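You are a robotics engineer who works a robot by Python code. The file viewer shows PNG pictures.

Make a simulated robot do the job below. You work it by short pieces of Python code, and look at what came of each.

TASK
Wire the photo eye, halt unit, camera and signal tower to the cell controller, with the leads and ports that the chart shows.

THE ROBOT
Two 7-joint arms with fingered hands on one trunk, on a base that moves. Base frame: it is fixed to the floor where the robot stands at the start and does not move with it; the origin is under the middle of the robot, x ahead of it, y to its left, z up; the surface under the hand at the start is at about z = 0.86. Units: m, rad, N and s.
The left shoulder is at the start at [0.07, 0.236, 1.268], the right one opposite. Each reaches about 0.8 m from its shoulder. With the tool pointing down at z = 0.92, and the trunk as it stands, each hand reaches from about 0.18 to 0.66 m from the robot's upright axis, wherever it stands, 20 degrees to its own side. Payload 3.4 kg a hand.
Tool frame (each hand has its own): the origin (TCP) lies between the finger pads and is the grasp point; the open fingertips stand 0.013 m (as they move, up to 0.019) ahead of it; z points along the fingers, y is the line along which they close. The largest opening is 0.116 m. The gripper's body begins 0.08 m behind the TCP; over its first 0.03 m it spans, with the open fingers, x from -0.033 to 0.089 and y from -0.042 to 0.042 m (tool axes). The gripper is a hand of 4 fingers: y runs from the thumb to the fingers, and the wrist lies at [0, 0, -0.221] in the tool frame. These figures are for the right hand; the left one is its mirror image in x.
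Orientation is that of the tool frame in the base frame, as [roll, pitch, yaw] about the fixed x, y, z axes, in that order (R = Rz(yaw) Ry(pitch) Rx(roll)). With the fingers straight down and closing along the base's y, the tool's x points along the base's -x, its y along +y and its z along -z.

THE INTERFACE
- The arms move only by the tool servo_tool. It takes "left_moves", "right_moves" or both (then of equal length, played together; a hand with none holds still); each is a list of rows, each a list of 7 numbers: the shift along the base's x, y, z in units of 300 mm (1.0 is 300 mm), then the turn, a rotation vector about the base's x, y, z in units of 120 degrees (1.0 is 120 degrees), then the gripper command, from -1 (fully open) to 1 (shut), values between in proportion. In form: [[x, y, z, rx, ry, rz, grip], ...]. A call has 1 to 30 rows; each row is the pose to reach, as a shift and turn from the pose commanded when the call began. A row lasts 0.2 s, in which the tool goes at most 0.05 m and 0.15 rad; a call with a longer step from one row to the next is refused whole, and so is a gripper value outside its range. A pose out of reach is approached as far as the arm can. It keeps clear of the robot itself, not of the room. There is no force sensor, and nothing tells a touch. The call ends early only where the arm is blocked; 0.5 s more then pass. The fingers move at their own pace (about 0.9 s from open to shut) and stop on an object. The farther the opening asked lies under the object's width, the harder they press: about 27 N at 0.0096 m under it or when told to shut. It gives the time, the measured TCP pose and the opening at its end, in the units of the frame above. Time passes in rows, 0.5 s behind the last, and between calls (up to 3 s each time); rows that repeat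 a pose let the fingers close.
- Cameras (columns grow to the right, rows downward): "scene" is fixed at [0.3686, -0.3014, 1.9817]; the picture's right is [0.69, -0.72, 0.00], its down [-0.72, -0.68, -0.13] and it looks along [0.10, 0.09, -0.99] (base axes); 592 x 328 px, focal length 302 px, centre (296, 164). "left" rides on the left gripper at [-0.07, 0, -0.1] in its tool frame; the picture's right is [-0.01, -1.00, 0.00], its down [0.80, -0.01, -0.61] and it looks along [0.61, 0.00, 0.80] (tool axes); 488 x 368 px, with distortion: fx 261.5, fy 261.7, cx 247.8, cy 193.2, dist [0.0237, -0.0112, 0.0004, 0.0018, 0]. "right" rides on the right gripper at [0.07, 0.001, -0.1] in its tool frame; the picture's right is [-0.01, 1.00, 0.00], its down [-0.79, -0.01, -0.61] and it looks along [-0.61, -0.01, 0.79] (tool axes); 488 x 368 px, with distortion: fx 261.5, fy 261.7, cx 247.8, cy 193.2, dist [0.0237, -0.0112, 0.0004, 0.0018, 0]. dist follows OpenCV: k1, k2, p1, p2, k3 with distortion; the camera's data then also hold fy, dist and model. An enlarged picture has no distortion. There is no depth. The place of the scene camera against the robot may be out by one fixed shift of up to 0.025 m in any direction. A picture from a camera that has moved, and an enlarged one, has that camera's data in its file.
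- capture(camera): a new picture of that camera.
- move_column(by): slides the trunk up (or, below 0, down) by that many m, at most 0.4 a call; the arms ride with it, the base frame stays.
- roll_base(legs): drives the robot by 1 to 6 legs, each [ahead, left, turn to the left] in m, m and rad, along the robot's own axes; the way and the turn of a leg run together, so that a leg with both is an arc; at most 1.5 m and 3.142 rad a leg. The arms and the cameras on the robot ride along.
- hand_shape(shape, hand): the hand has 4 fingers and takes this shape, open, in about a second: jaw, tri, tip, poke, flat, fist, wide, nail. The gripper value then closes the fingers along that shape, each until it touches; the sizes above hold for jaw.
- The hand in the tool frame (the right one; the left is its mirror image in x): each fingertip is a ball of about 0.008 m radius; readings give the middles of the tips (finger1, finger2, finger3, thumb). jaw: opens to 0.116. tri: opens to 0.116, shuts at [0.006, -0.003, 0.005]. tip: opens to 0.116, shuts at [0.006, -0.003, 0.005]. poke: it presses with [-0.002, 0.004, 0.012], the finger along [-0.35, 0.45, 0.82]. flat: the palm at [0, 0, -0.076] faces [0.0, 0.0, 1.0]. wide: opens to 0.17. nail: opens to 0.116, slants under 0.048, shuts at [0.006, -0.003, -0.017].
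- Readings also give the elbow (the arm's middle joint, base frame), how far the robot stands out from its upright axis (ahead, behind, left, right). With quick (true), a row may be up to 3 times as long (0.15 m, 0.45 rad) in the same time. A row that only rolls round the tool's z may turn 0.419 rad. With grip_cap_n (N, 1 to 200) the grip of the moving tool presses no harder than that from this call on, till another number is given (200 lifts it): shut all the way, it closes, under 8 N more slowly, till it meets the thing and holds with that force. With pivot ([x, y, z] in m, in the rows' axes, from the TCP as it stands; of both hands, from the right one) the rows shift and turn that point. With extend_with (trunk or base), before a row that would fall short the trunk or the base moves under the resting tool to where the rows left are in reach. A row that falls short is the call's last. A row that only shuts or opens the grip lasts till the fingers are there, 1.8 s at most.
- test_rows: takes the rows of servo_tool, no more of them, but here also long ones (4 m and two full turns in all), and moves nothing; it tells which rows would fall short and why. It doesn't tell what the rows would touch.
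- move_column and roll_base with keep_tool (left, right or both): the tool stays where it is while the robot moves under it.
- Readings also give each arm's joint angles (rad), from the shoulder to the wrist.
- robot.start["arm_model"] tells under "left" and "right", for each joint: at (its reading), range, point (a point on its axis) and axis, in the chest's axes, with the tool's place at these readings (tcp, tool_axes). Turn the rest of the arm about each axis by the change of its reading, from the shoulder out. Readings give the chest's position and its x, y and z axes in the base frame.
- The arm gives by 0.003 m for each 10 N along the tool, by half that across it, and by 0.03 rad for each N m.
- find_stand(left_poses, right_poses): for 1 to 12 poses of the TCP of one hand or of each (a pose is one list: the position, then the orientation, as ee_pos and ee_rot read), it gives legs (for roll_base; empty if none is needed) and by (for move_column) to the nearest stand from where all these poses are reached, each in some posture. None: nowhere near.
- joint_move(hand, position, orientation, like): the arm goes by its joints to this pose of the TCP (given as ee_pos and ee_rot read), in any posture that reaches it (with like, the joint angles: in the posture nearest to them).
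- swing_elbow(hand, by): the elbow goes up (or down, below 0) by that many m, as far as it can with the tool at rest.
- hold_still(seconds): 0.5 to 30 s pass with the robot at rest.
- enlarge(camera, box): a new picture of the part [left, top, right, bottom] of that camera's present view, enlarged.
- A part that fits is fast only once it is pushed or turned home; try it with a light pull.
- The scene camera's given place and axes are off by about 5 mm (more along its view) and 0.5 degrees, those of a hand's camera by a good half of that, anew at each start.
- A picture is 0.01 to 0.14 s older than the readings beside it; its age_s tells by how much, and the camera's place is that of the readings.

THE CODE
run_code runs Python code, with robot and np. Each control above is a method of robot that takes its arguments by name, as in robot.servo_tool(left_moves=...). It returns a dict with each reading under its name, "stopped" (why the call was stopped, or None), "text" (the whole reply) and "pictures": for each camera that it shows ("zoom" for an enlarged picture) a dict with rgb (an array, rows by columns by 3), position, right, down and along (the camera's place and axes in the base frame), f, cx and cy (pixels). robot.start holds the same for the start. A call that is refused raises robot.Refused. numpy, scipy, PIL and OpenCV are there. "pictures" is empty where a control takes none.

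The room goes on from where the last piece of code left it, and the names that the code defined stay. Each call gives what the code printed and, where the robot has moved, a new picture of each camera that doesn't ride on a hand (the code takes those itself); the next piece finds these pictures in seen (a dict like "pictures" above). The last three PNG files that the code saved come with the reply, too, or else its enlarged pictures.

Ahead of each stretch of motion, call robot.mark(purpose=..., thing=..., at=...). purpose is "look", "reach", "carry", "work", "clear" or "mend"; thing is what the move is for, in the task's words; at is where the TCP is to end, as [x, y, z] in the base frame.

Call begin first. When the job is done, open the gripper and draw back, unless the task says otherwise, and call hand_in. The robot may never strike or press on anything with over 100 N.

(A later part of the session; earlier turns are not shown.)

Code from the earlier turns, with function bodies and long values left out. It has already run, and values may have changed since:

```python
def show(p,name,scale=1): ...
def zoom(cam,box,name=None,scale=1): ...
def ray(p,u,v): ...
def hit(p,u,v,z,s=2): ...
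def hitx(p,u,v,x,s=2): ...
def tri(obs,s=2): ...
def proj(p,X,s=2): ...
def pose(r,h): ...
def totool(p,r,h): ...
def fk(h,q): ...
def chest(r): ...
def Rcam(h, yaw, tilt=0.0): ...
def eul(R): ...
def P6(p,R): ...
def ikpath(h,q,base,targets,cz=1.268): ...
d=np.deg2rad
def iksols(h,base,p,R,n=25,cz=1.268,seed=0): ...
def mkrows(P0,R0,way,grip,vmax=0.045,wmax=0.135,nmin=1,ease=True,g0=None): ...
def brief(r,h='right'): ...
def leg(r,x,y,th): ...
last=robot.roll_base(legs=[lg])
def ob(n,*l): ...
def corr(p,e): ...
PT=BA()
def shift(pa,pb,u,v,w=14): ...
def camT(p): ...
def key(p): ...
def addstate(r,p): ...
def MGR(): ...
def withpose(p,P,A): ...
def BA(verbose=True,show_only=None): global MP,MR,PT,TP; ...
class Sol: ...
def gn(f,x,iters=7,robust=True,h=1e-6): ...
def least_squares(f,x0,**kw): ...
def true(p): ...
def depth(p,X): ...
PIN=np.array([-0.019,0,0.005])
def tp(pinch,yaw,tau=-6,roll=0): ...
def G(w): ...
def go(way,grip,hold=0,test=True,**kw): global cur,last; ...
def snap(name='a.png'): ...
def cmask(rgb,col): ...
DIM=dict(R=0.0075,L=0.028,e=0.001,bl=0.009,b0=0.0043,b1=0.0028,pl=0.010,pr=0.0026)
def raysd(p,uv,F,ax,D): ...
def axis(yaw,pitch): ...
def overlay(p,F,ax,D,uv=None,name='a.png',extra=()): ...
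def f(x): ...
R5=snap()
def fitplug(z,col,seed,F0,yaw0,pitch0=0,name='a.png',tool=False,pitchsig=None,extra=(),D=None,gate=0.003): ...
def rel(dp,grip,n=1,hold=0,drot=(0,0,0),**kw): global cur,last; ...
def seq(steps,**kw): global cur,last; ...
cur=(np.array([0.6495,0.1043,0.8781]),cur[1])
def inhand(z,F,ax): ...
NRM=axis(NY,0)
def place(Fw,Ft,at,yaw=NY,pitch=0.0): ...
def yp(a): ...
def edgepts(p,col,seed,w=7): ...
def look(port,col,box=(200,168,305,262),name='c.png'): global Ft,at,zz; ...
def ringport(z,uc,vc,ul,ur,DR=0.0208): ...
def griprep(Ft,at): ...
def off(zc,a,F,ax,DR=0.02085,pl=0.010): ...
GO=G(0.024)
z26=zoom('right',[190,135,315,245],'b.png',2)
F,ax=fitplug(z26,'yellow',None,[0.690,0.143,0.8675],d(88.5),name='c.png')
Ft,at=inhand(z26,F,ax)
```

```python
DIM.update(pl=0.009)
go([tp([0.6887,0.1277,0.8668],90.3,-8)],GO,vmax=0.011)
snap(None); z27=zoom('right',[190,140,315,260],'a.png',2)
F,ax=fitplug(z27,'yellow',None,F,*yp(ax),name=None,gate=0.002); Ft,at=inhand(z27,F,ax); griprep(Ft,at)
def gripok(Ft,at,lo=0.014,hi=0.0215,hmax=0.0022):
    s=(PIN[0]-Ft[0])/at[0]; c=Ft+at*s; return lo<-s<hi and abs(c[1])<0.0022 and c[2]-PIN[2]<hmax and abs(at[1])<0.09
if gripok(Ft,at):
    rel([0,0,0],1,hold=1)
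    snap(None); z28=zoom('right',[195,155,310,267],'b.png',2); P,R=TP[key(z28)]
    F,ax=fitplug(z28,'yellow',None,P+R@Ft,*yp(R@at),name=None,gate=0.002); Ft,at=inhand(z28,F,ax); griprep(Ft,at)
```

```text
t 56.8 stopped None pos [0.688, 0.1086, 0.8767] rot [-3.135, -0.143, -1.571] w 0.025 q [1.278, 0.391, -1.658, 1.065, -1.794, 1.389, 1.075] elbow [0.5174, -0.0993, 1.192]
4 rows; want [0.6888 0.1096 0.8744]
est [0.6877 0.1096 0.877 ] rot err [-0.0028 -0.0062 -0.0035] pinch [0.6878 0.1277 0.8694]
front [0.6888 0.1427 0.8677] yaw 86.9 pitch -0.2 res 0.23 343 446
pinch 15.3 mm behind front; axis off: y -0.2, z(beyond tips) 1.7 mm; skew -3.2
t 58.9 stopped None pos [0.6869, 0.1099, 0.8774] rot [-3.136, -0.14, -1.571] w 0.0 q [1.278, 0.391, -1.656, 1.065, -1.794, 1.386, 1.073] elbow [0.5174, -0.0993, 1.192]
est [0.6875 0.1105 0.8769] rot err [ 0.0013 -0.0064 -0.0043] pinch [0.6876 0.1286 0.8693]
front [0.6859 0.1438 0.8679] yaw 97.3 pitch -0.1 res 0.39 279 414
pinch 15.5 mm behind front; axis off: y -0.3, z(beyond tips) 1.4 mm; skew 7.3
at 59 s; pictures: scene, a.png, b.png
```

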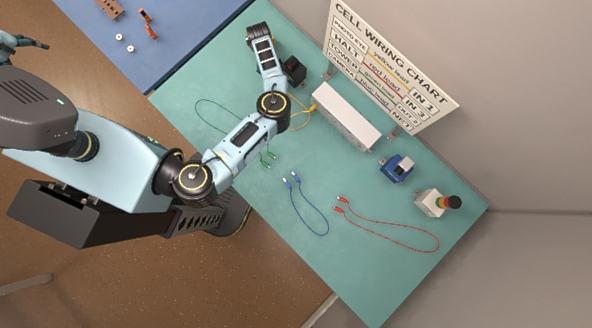

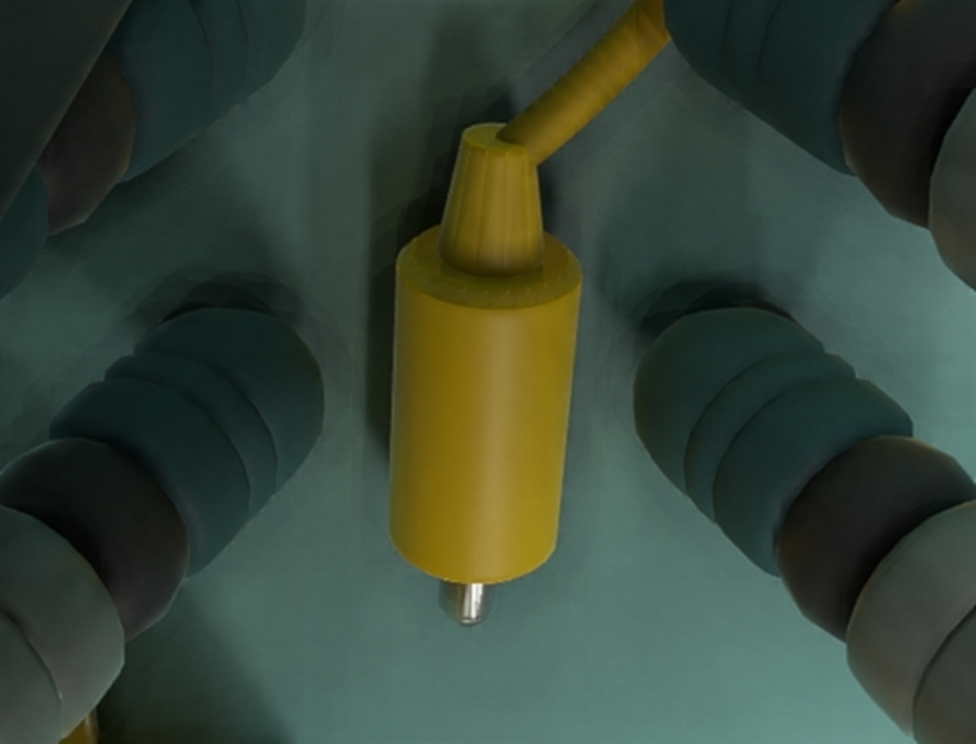

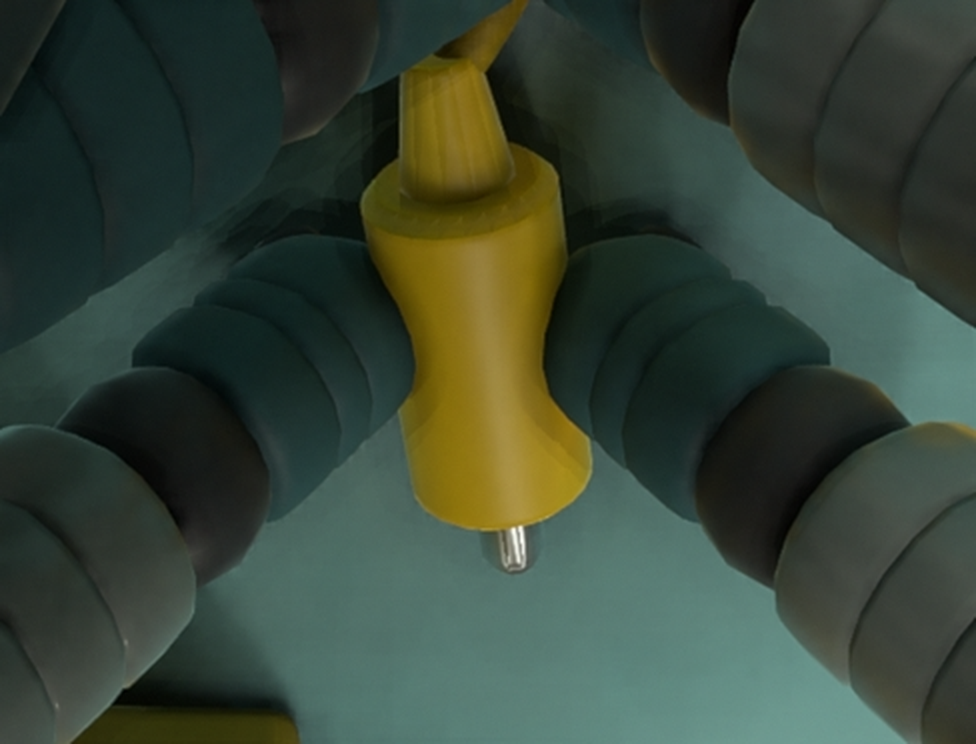

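```python
R28=robot.capture(camera='right')['pictures']['right']; show(R28,'a.png',2)
z28w=zoom('right',[230,150,390,330],'b.png',2); print(last['right_fingertips'])
```

```text
[[0.0195, 0.0052, 0.0059], [-0.0186, 0.0109, 0.0032], [-0.019, -0.0121, 0.0038], [0.0189, -0.0027, 0.0035]]
at 59 s; pictures: a.png, b.png
```

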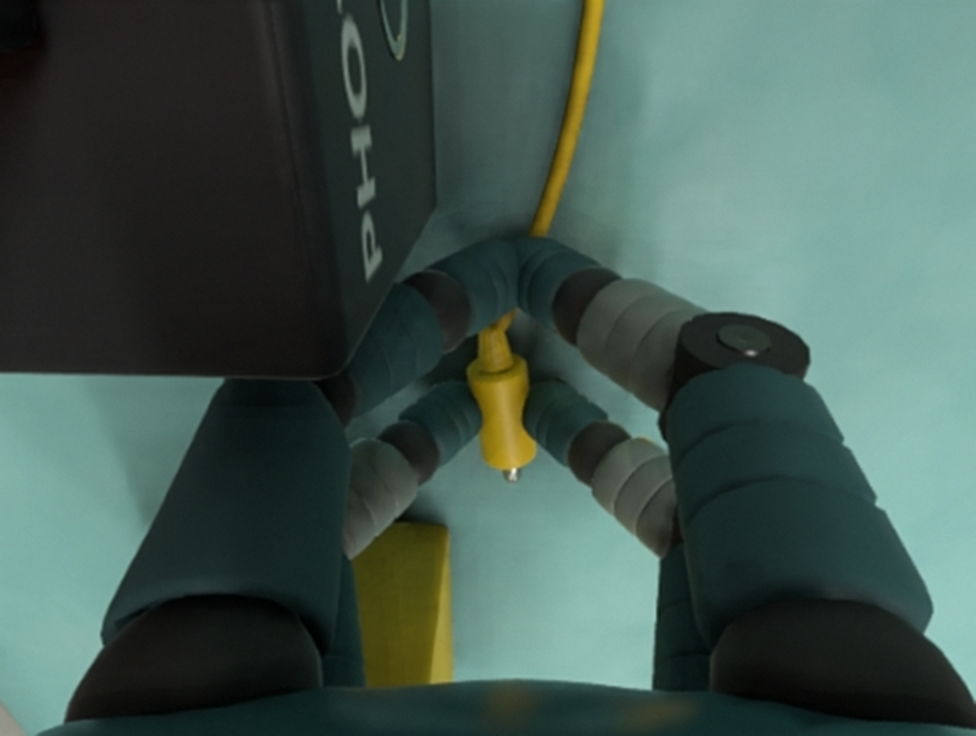

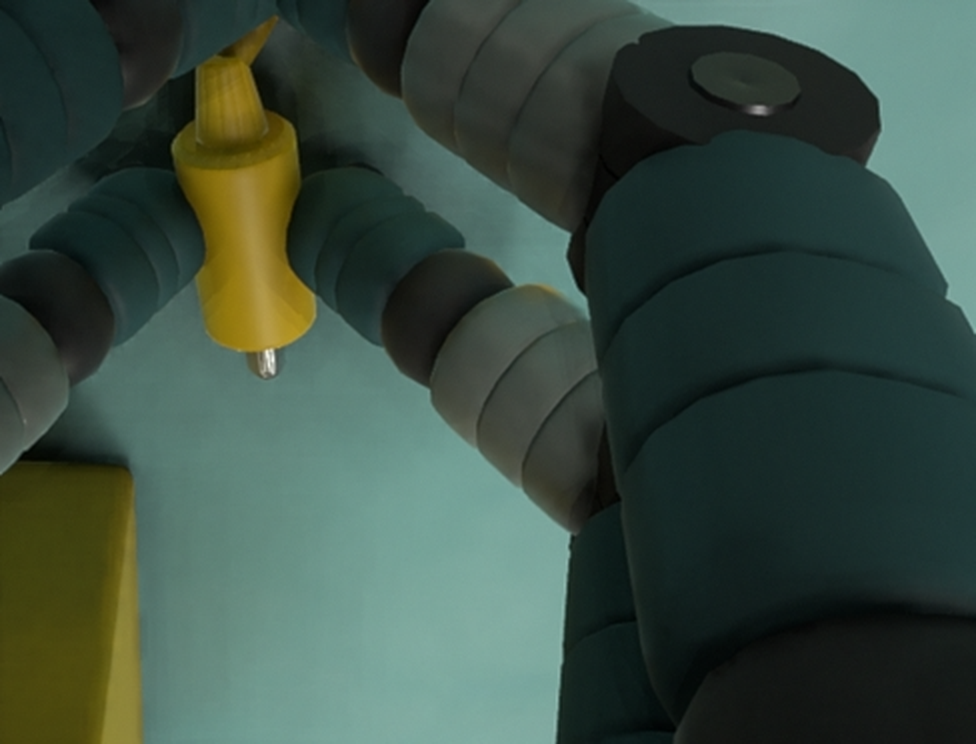

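```python
robot.mark(purpose='mend',thing='yellow plug, gripped askew',at=list(map(float,cur[0]+[0,-0.003,0])))
G20=G(0.021)
rel([0,0,0.001],G20,hold=0)
go([tp([0.6887,0.1247,0.8680],92,-8)],G20,vmax=0.011)
snap(None); z29=zoom('right',[190,140,315,260],'a.png',2)
p=true(z29); F,ax=fitplug(z29,'yellow',None,[0.6875,0.1435,0.8677],d(92),name='b.png',gate=0.003); Ft,at=inhand(z29,F,ax); griprep(Ft,at)
```

```text
t 59.8 stopped None pos [0.6866, 0.1094, 0.8776] rot [-3.136, -0.14, -1.571] w 0.0205 q [1.278, 0.394, -1.656, 1.068, -1.794, 1.386, 1.075] elbow [0.5169, -0.1002, 1.1927]
t 60.8 stopped None pos [0.689, 0.1069, 0.8766] rot [-3.139, -0.137, -1.543] w 0.0231 q [1.279, 0.403, -1.656, 1.075, -1.792, 1.384, 1.047] elbow [0.5212, -0.1022, 1.1881]
1 rows; want [0.6893 0.1066 0.8756]
est [0.6888 0.1077 0.8777] rot err [ 0.0031 -0.004  -0.0076] pinch [0.6883 0.1258 0.8701]
front [0.6866 0.1431 0.868 ] yaw 97.7 pitch 0.8 res 0.17 337 437
pinch 17.8 mm behind front; axis off: y -0.7, z(beyond tips) 2.4 mm; skew 6.1
at 61 s; pictures: scene, a.png, b.png
```

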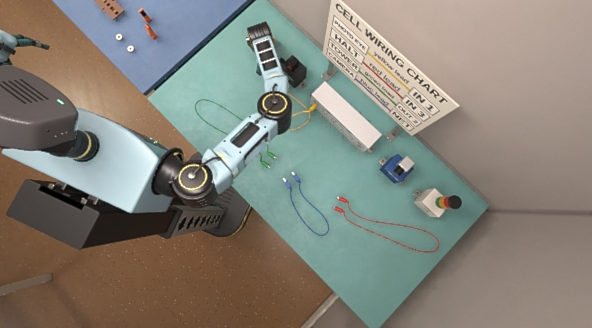

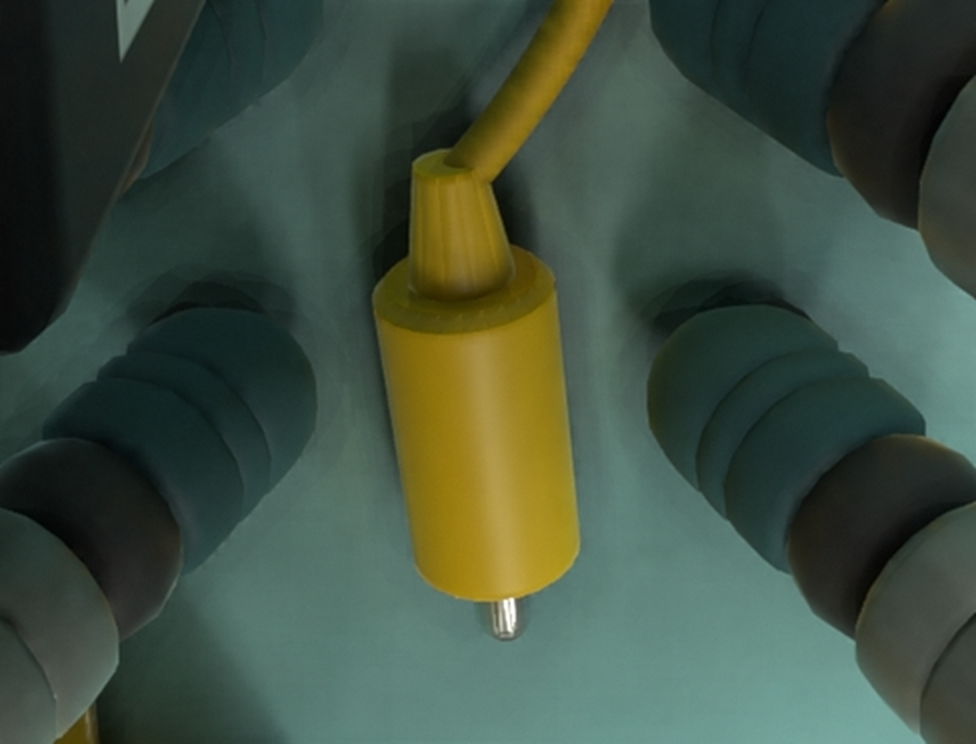

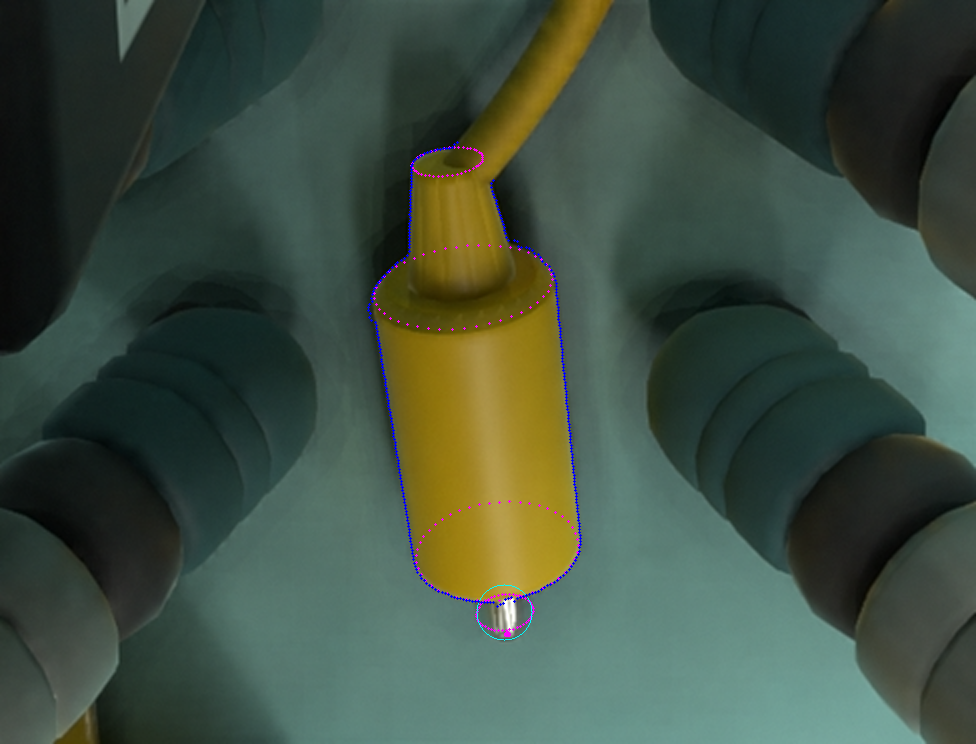

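```python
go([tp([0.6892,0.1240,0.8666],98.3,-8)],G20,vmax=0.011,hold=1)
rel([0,0,0],1,hold=1)
snap(None); z30=zoom('right',[195,155,310,267],'a.png',2); P,R=TP[key(z30)]
F,ax=fitplug(z30,'yellow',None,P+R@np.array([-0.038,0,0.004]),*yp(R@np.array([-0.99,0,-0.14])),name='b.png',gate=0.003); Ft,at=inhand(z30,F,ax); griprep(Ft,at)
```

```text
t 61.6 stopped None pos [0.6902, 0.1073, 0.8772] rot [-3.137, -0.138, -1.434] w 0.0218 q [1.283, 0.41, -1.665, 1.089, -1.801, 1.372, 0.946] elbow [0.5205, -0.1005, 1.1923]
2 rows; want [0.6918 0.1061 0.8742]
t 63.2 stopped None pos [0.6908, 0.106, 0.8758] rot [-3.132, -0.141, -1.432] w 0.0024 q [1.283, 0.41, -1.667, 1.093, -1.806, 1.37, 0.948] elbow [0.5214, -0.1021, 1.1938]
est [0.6911 0.1063 0.8753] rot err [ 0.0014 -0.0084 -0.0049] pinch [0.6887 0.1243 0.8677]
front [0.6857 0.1421 0.8663] yaw 97.4 pitch 0.0 res 0.29 273 417
pinch 18.3 mm behind front; axis off: y 0.7, z(beyond tips) 1.4 mm; skew -0.6
at 63 s; pictures: scene, a.png, b.png
```

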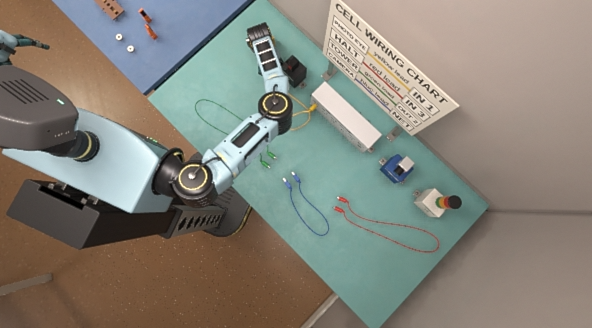

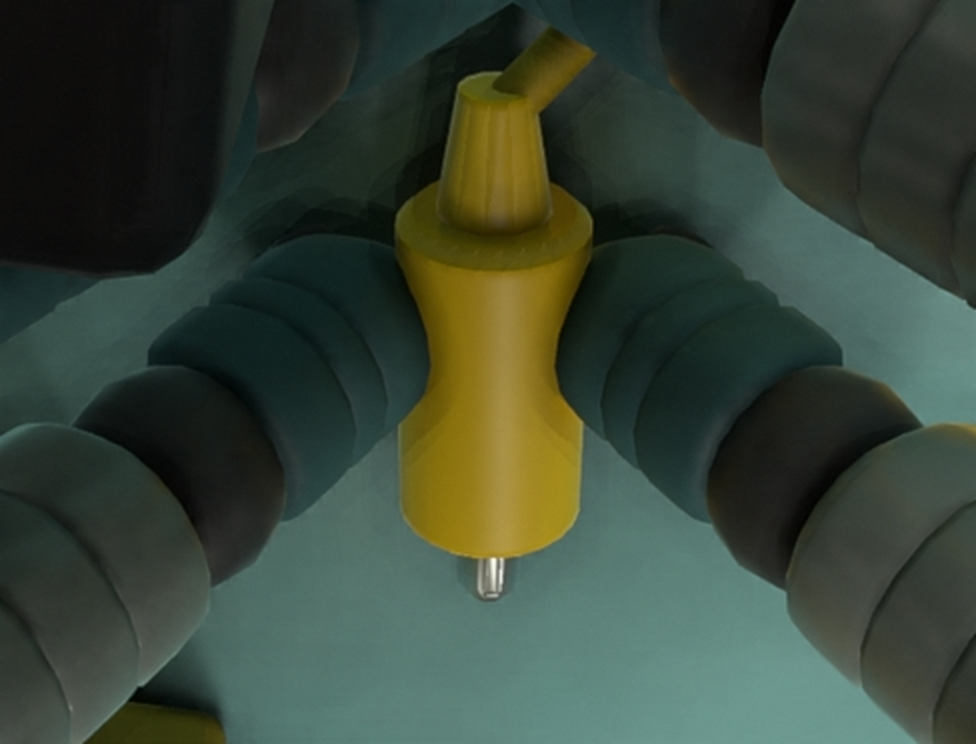

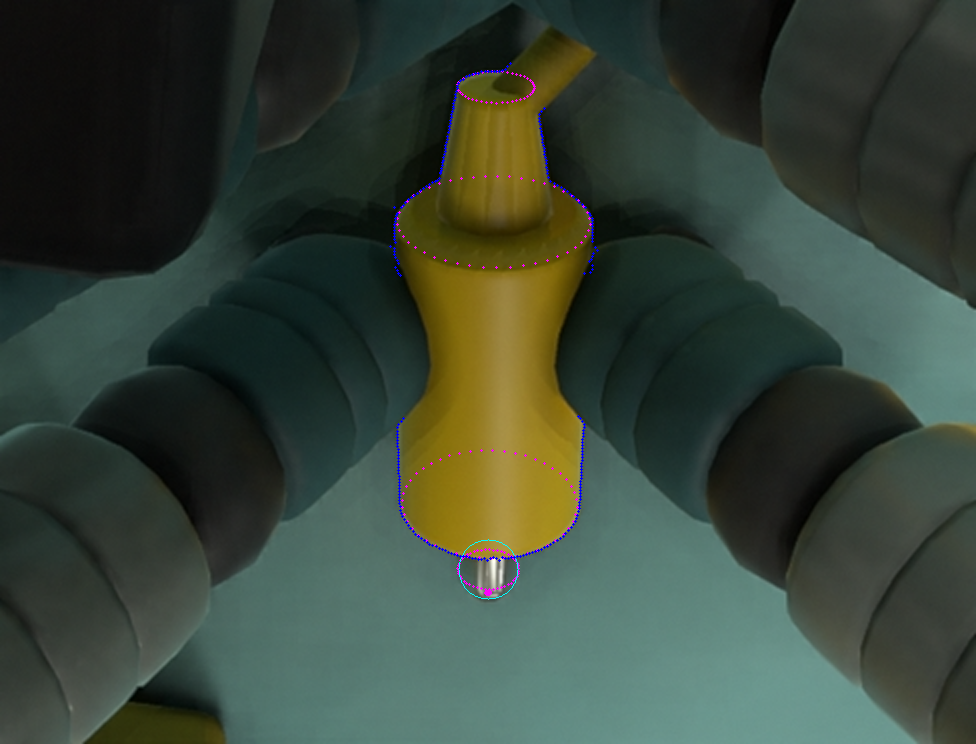

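```python
ob('eye',('r',R5,83,37)); BA(show_only=['eye'])
def approach(port,Ft,at,gap=0.007,pit=d(1.0),bias=(-0.0008,0.0013,0)):
    b=np.array(bias)
    return [place(PT[port]+b-NRM*(DIM['pl']+gap+0.022),Ft,at,pitch=pit),place(PT[port]+b-NRM*(DIM['pl']+gap),Ft,at,pitch=pit)]
robot.mark(purpose='carry',thing='yellow lead to the photo eye',at=list(map(float,place(PT['eye'],Ft,at)[0])))
go([tp([0.683,0.127,0.882],97,-8),tp([0.638,0.122,0.902],92,-8),tp([0.625,0.075,0.907],40,-7.5)]+approach('eye',Ft,at),1,vmax=0.028)
F,ax=look('eye','yellow',(195,165,310,285)); griprep(Ft,at)
zc=zoom('right',[215,215,297,277],'b.png',2)
```

```text
r [-0.0017 -0.0022  0.0014 -0.0024 -0.0006 -0.0031] [0.0005 0.0003 0.0007 0.0016 0.0014 0.0019]
s [ 0.0183  0.0014  0.0041  0.0068 -0.0035  0.    ]
poses mm/mrad [[ 0. -0. -0. -0. -0.  0.]
 [ 0.  0.  0. -0. -0.  0.]
 [-0. -0. -0.  0. -0. -0.]
 [-0.  0. -0. -0.  0. -0.]
 [-0. -0. -0.  0.  0. -0.]
 [ 0.  0.  0. -0. -0.  0.]]
tips [ 0.4 -0.7 -0.4 -0.6  0.5  0.6 -0.6  0.5]
eye [0.7024 0.0425 0.9036] [0.0009 0.0006 0.0019] [ 0.3 -0.   0.3 -0.1 -0.1  0.1]
t 67.4 stopped None pos [0.6473, 0.0416, 0.9125] rot [-3.136, -0.126, 3.123] w 0.0024 q [1.253, 0.784, -1.529, 1.485, -1.672, 1.433, 2.635] elbow [0.5051, -0.2053, 1.1991]
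17 rows; want [0.6492 0.0442 0.9119]
est [0.6475 0.0419 0.9121] rot err [-0.0053  0.0046 -0.0041] pinch [0.6657 0.0416 0.9047]
front [0.6839 0.0417 0.9032] yaw -1.4 pitch 0.8 res 0.34 238 338
in hand [-0.0372  0.0004  0.0042] [-0.9901 -0.0085 -0.1403] tip [0.6929 0.0415 0.9034] port [0.7024 0.0425 0.9036]
pinch 18.4 mm behind front; axis off: y 0.6, z(beyond tips) 1.7 mm; skew -0.5
at 67 s; pictures: scene, c.png, b.png
```

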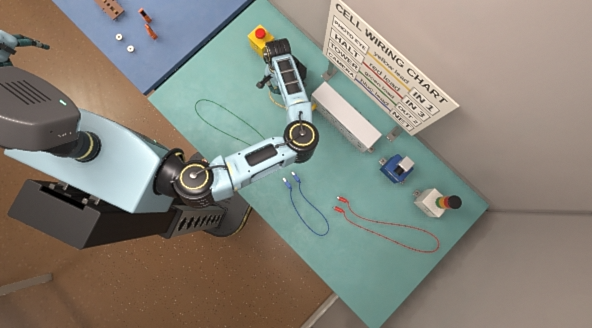

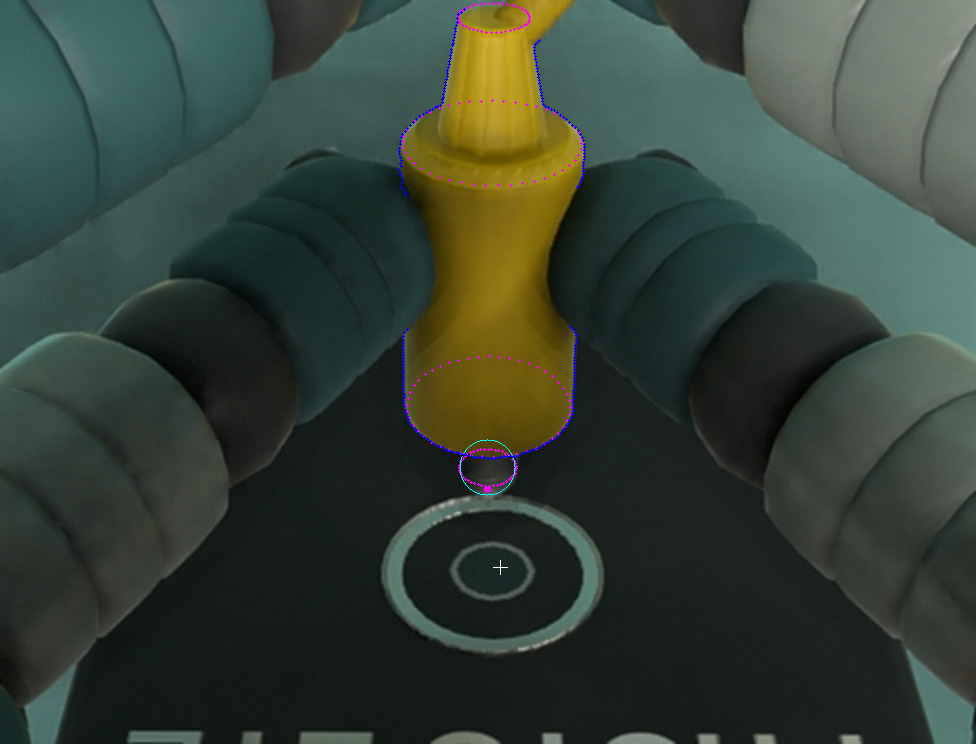

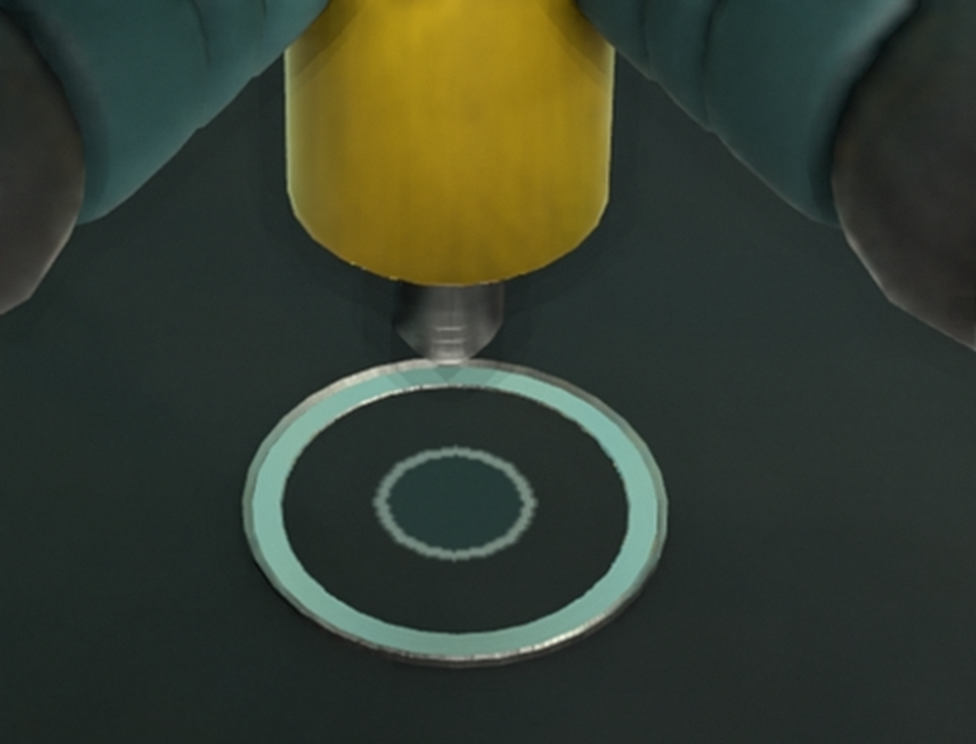

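```python
v=off(zc,(455,503,242,669),F,ax,DR=0.0210,pl=0.009); ob('eye',('r',zc,455,503))
rel([v[0]-0.002,v[1],v[2]],1,n=2)
F,ax=look('eye','yellow',(195,160,310,275),name=None); griprep(Ft,at)
zc=zoom('right',[215,208,297,270],'b.png',2)
```

```text
port [0.7015 0.0418 0.9049] port-tip: gap 8.7 lat 0.5 up 1.5
t 68.1 stopped None pos [0.6535, 0.0438, 0.914] rot [-3.136, -0.126, 3.123] w 0.0024 q [1.257, 0.768, -1.525, 1.45, -1.667, 1.438, 2.616] elbow [0.5069, -0.1978, 1.1995]
est [0.6529 0.0431 0.913 ] rot err [-0.0061  0.0054 -0.005 ] pinch [0.6711 0.0427 0.9056]
front [0.6893 0.0428 0.9041] yaw -1.5 pitch 0.7 res 0.38 264 389
in hand [-0.0372  0.0004  0.0042] [-0.9903 -0.0081 -0.1385] tip [0.6983 0.0426 0.9042] port [0.7024 0.0425 0.9036]
pinch 18.4 mm behind front; axis off: y 0.6, z(beyond tips) 1.7 mm; skew -0.5
at 68 s; pictures: scene, b.png
```

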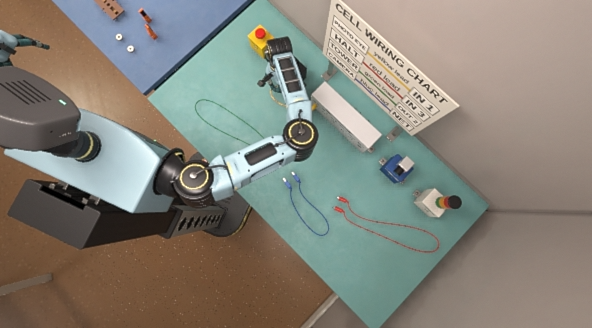

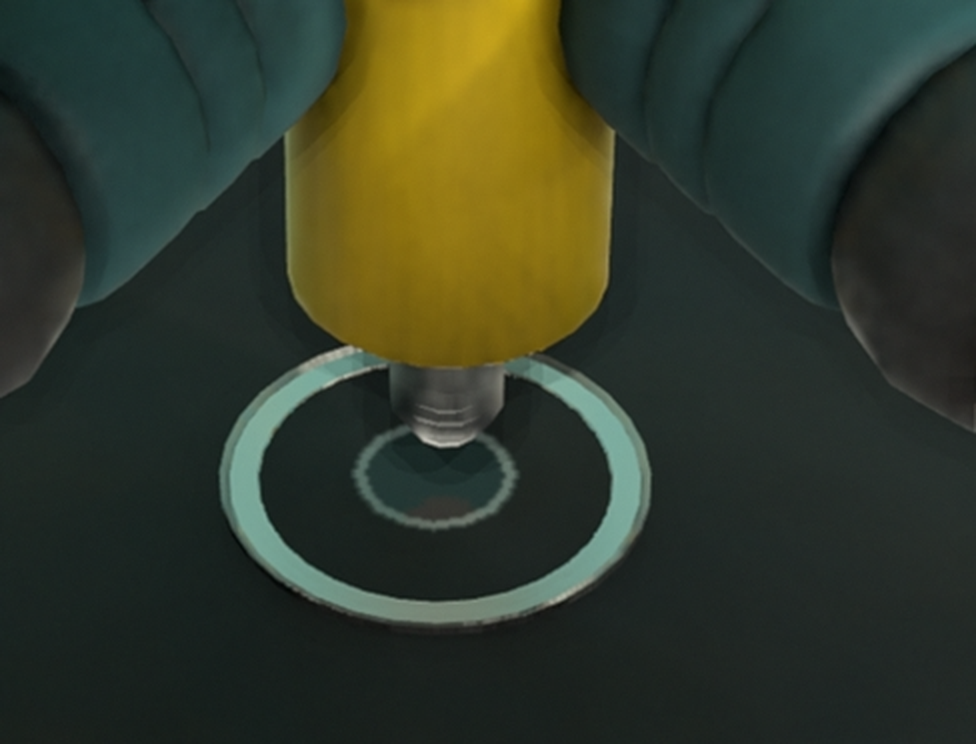

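```python
v=off(zc,(435,474,219,652),F,ax,DR=0.0210,pl=0.009); ob('eye',('r',zc,435,474))
robot.mark(purpose='work',thing='press yellow plug into the photo eye',at=list(map(float,cur[0]+[0.013,0,0])))
rel([0.0065,-0.0008,0.0],1,n=2)
F,ax=look('eye','yellow',(195,160,310,275),name=None); griprep(Ft,at)
zc=zoom('right',[215,208,297,270],'b.png',2)
```

```text
port [0.7007 0.042  0.9047] port-tip: gap 2.4 lat -0.5 up 0.4
t 68.9 stopped None pos [0.6593, 0.042, 0.9132] rot [-3.136, -0.128, 3.123] w 0.0024 q [1.258, 0.757, -1.524, 1.419, -1.663, 1.442, 2.594] elbow [0.5075, -0.1986, 1.1996]
est [0.6589 0.0421 0.9134] rot err [-0.0047  0.0057 -0.0048] pinch [0.6771 0.0418 0.9061]
front [0.6951 0.042  0.9044] yaw -1.3 pitch 0.2 res 0.37 263 385
in hand [-0.037   0.0005  0.0044] [-0.9913 -0.0056 -0.1315] tip [0.704  0.0417 0.9044] port [0.7024 0.0425 0.9036]
pinch 18.2 mm behind front; axis off: y 0.6, z(beyond tips) 1.8 mm; skew -0.3
at 69 s; pictures: scene, b.png
```

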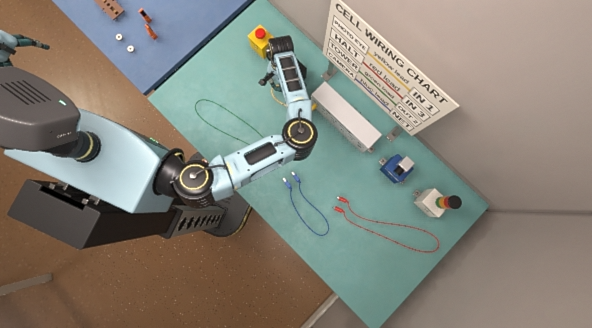

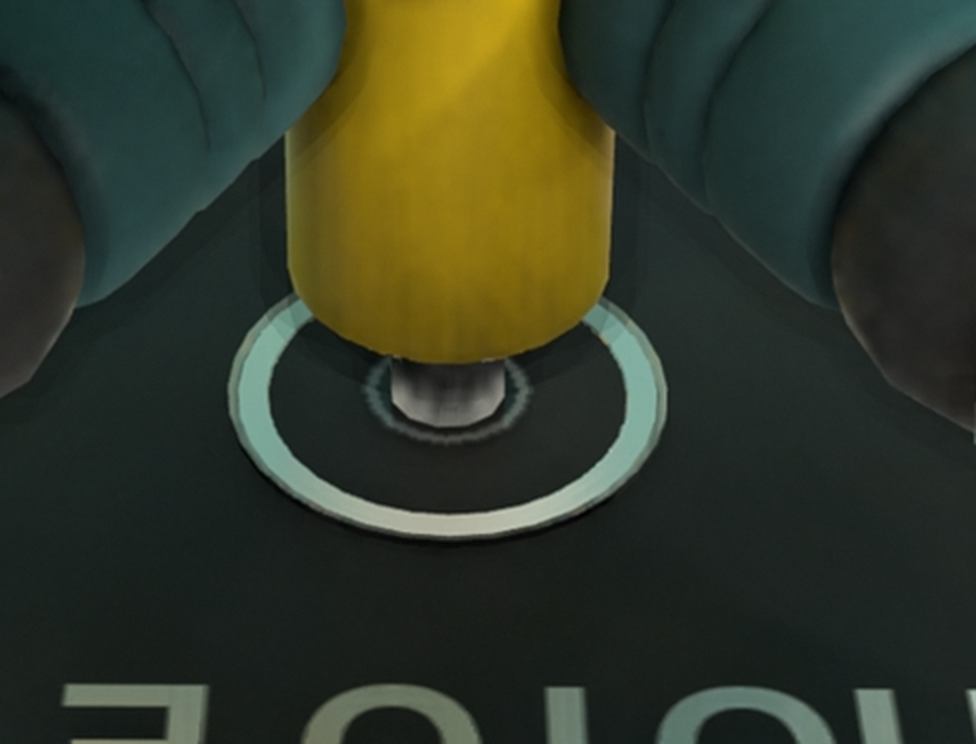

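```python
rel([0.013,-0.0003,-0.0003],1,n=4)
F,ax=look('eye','yellow',(195,160,310,275),name=None); griprep(Ft,at); print(cur[0])
zc=zoom('right',[215,200,297,262],'b.png',2)
```

```text
t 70.1 stopped None pos [0.6667, 0.0424, 0.9144] rot [-3.134, -0.132, 3.126] w 0.0024 q [1.26, 0.724, -1.518, 1.34, -1.653, 1.449, 2.546] elbow [0.5097, -0.1868, 1.1988]
est [0.6669 0.0423 0.9137] rot err [-0.0068  0.0094 -0.0023] pinch [0.6851 0.0419 0.9063]
front [0.7023 0.0422 0.909 ] yaw -1.2 pitch 11.3 res 0.59 255 417
in hand [-0.0357  0.0005  0.    ] [-0.9465 -0.0073 -0.3226] tip [0.7111 0.042  0.9108] port [0.7024 0.0425 0.9036]
pinch 17.7 mm behind front; axis off: y 0.6, z(beyond tips) 0.7 mm; skew -0.4
[0.6754 0.0434 0.9132]
at 70 s; pictures: scene, b.png
```

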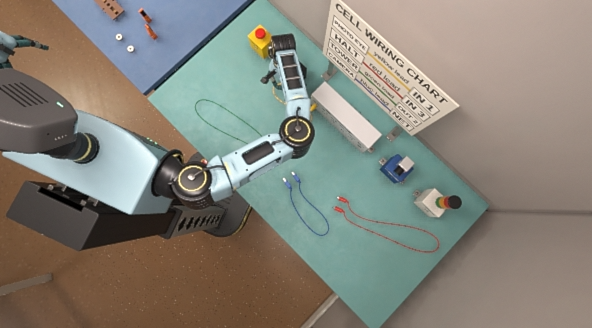

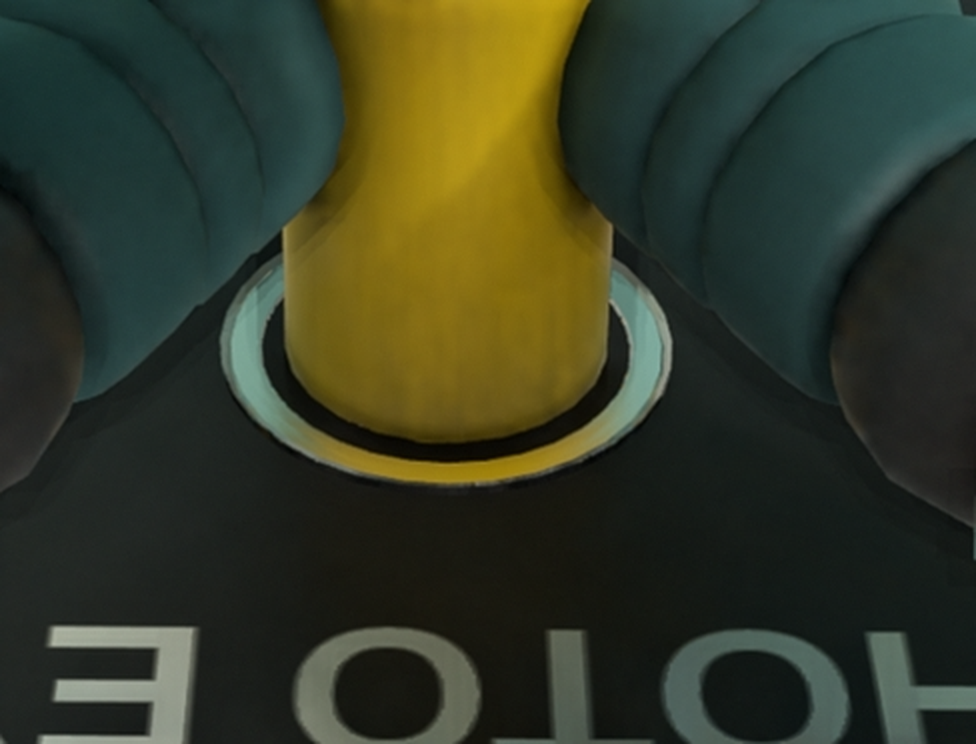

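```python
robot.mark(purpose='work',thing='light pull on yellow plug in the photo eye',at=list(map(float,cur[0]+[-0.0125,0,0])))
rel([-0.0127,0.0,0.0],1,n=2)
snap(None); print(cur[0]); zc=zoom('right',[215,200,297,262],'b.png',2)
zs=zoom('scene',[320,180,450,270],'a.png',2)
```

```text
t 71.0 stopped None pos [0.6652, 0.042, 0.9138] rot [-3.136, -0.122, 3.125] w 0.0024 q [1.26, 0.752, -1.518, 1.403, -1.667, 1.44, 2.585] elbow [0.5111, -0.1964, 1.1996]
est [0.6651 0.0421 0.9132] rot err [-0.0044  0.0002 -0.004 ] pinch [0.6834 0.0418 0.9059]
[0.6627 0.0434 0.9132]
at 71 s; pictures: scene, b.png, a.png
```

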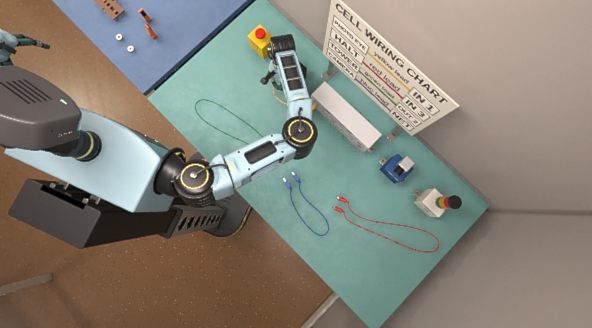

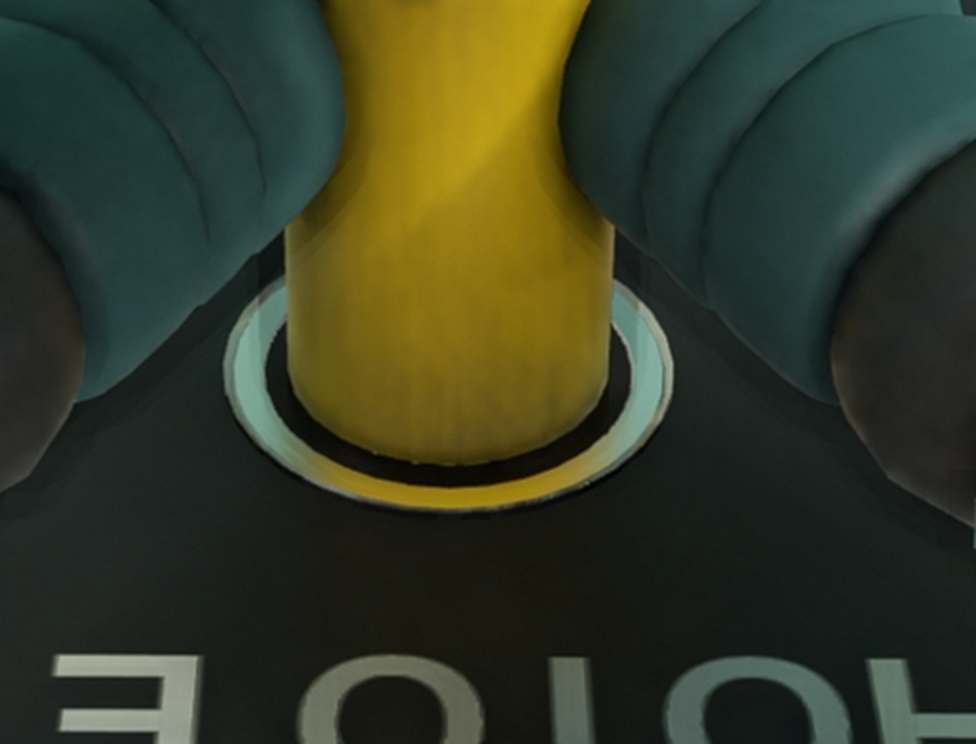

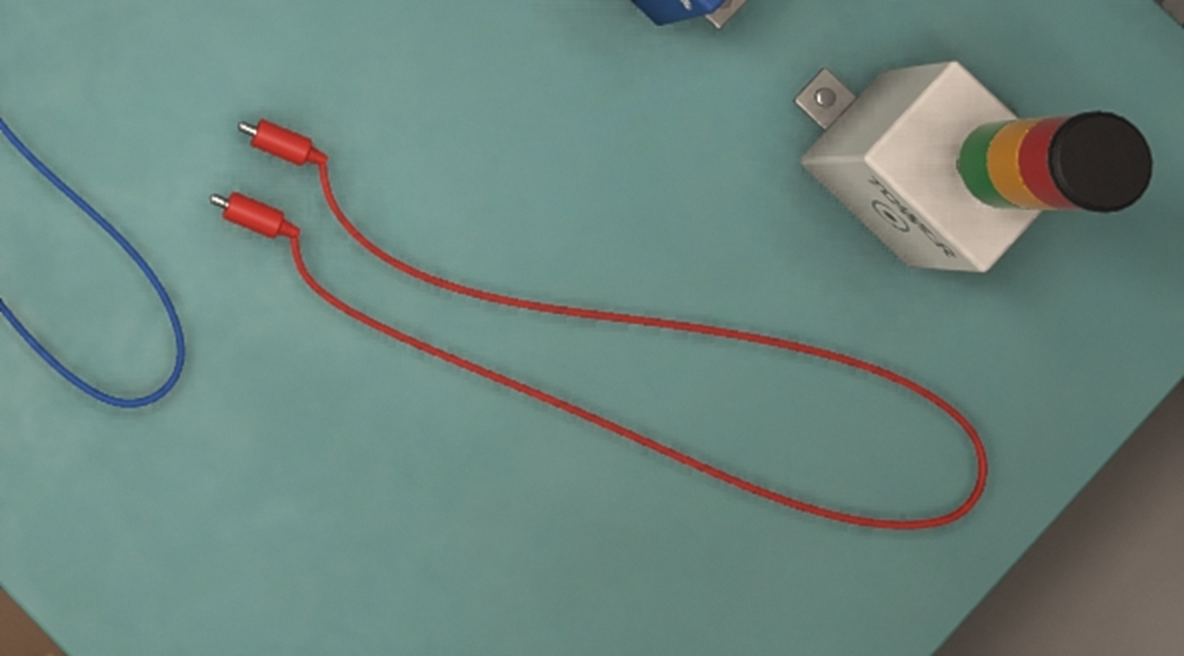

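```python
def scene_plug(z,tipuv,bootuv,pl=0.009):
    p=true(z); A=hit(p,*tipuv,0.8675); B=hit(p,*bootuv,0.8675); a=(A-B)/np.linalg.norm(A-B); print('len',np.linalg.norm(A-B))
    return (A+B)/2+a*(0.0384+pl)/2-a*pl,a
FR1,aR1=scene_plug(zs,(238,125),(326,161)); FR2,aR2=scene_plug(zs,(211,198),(298,233))
print(FR1,np.rad2deg(yp(aR1)[0]),FR2,np.rad2deg(yp(aR2)[0]),PT['Rftip'])
yw=np.rad2deg(yp(aR1)[0]); pin=FR1-aR1*0.020
robot.mark(purpose='clear',thing='yellow plug in the photo eye',at=list(map(float,cur[0]+[-0.01,0,0.03])))
rel([0.001,-0.0005,0],GO,hold=1)
robot.mark(purpose='reach',thing='red lead, first plug',at=list(map(float,tp([pin[0],pin[1],0.868],yw,-6.5)[0])))
go([tp([0.672,0.040,0.938],0,-7),tp([0.615,-0.08,0.975],28,-6.5),tp([0.53,-0.36,0.95],yw-12,-6.5),tp([pin[0],pin[1],0.915],yw,-6.5),tp([pin[0],pin[1],0.893],yw,-6.5)],GO,vmax=0.042)
R31=snap(); z31=zoom('right',[185,125,320,245],'b.png',2)
F,ax=fitplug(z31,'red',None,FR1,d(yw),name='c.png',gate=0.004); Ft,at=inhand(z31,F,ax); griprep(Ft,at)
```

```text
len 0.04711694905451268
len 0.04626534956318878
[ 0.5093 -0.4024  0.8675] 111.38425690545931 [ 0.4733 -0.4167  0.8675] 111.8347390425015 [ 0.5064 -0.3946  0.8668]
t 72.1 stopped None pos [0.6626, 0.0414, 0.9143] rot [-3.137, -0.126, 3.124] w 0.0257 q [1.258, 0.752, -1.52, 1.403, -1.665, 1.442, 2.583] elbow [0.5083, -0.1927, 1.1985]
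t 77.1 stopped None pos [0.5227, -0.4365, 0.9014] rot [-3.136, -0.115, -1.205] w 0.0252 q [1.225, 2.016, -1.84, 1.714, -1.621, 0.934, -0.29] elbow [0.2602, -0.3868, 1.2901]
18 rows; want [ 0.5233 -0.4381  0.9001]
est [ 0.5228 -0.4367  0.9008] rot err [ 0.0006 -0.0058 -0.0066] pinch [ 0.5163 -0.4196  0.8936]
front [ 0.5088 -0.4018  0.867 ] yaw 111.2 pitch 0.8 res 0.20 297 415
pinch 22.4 mm behind front; axis off: y 0.7, z(beyond tips) 27.1 mm; skew 0.1
at 77 s; pictures: scene, a.png, b.png, c.png
```

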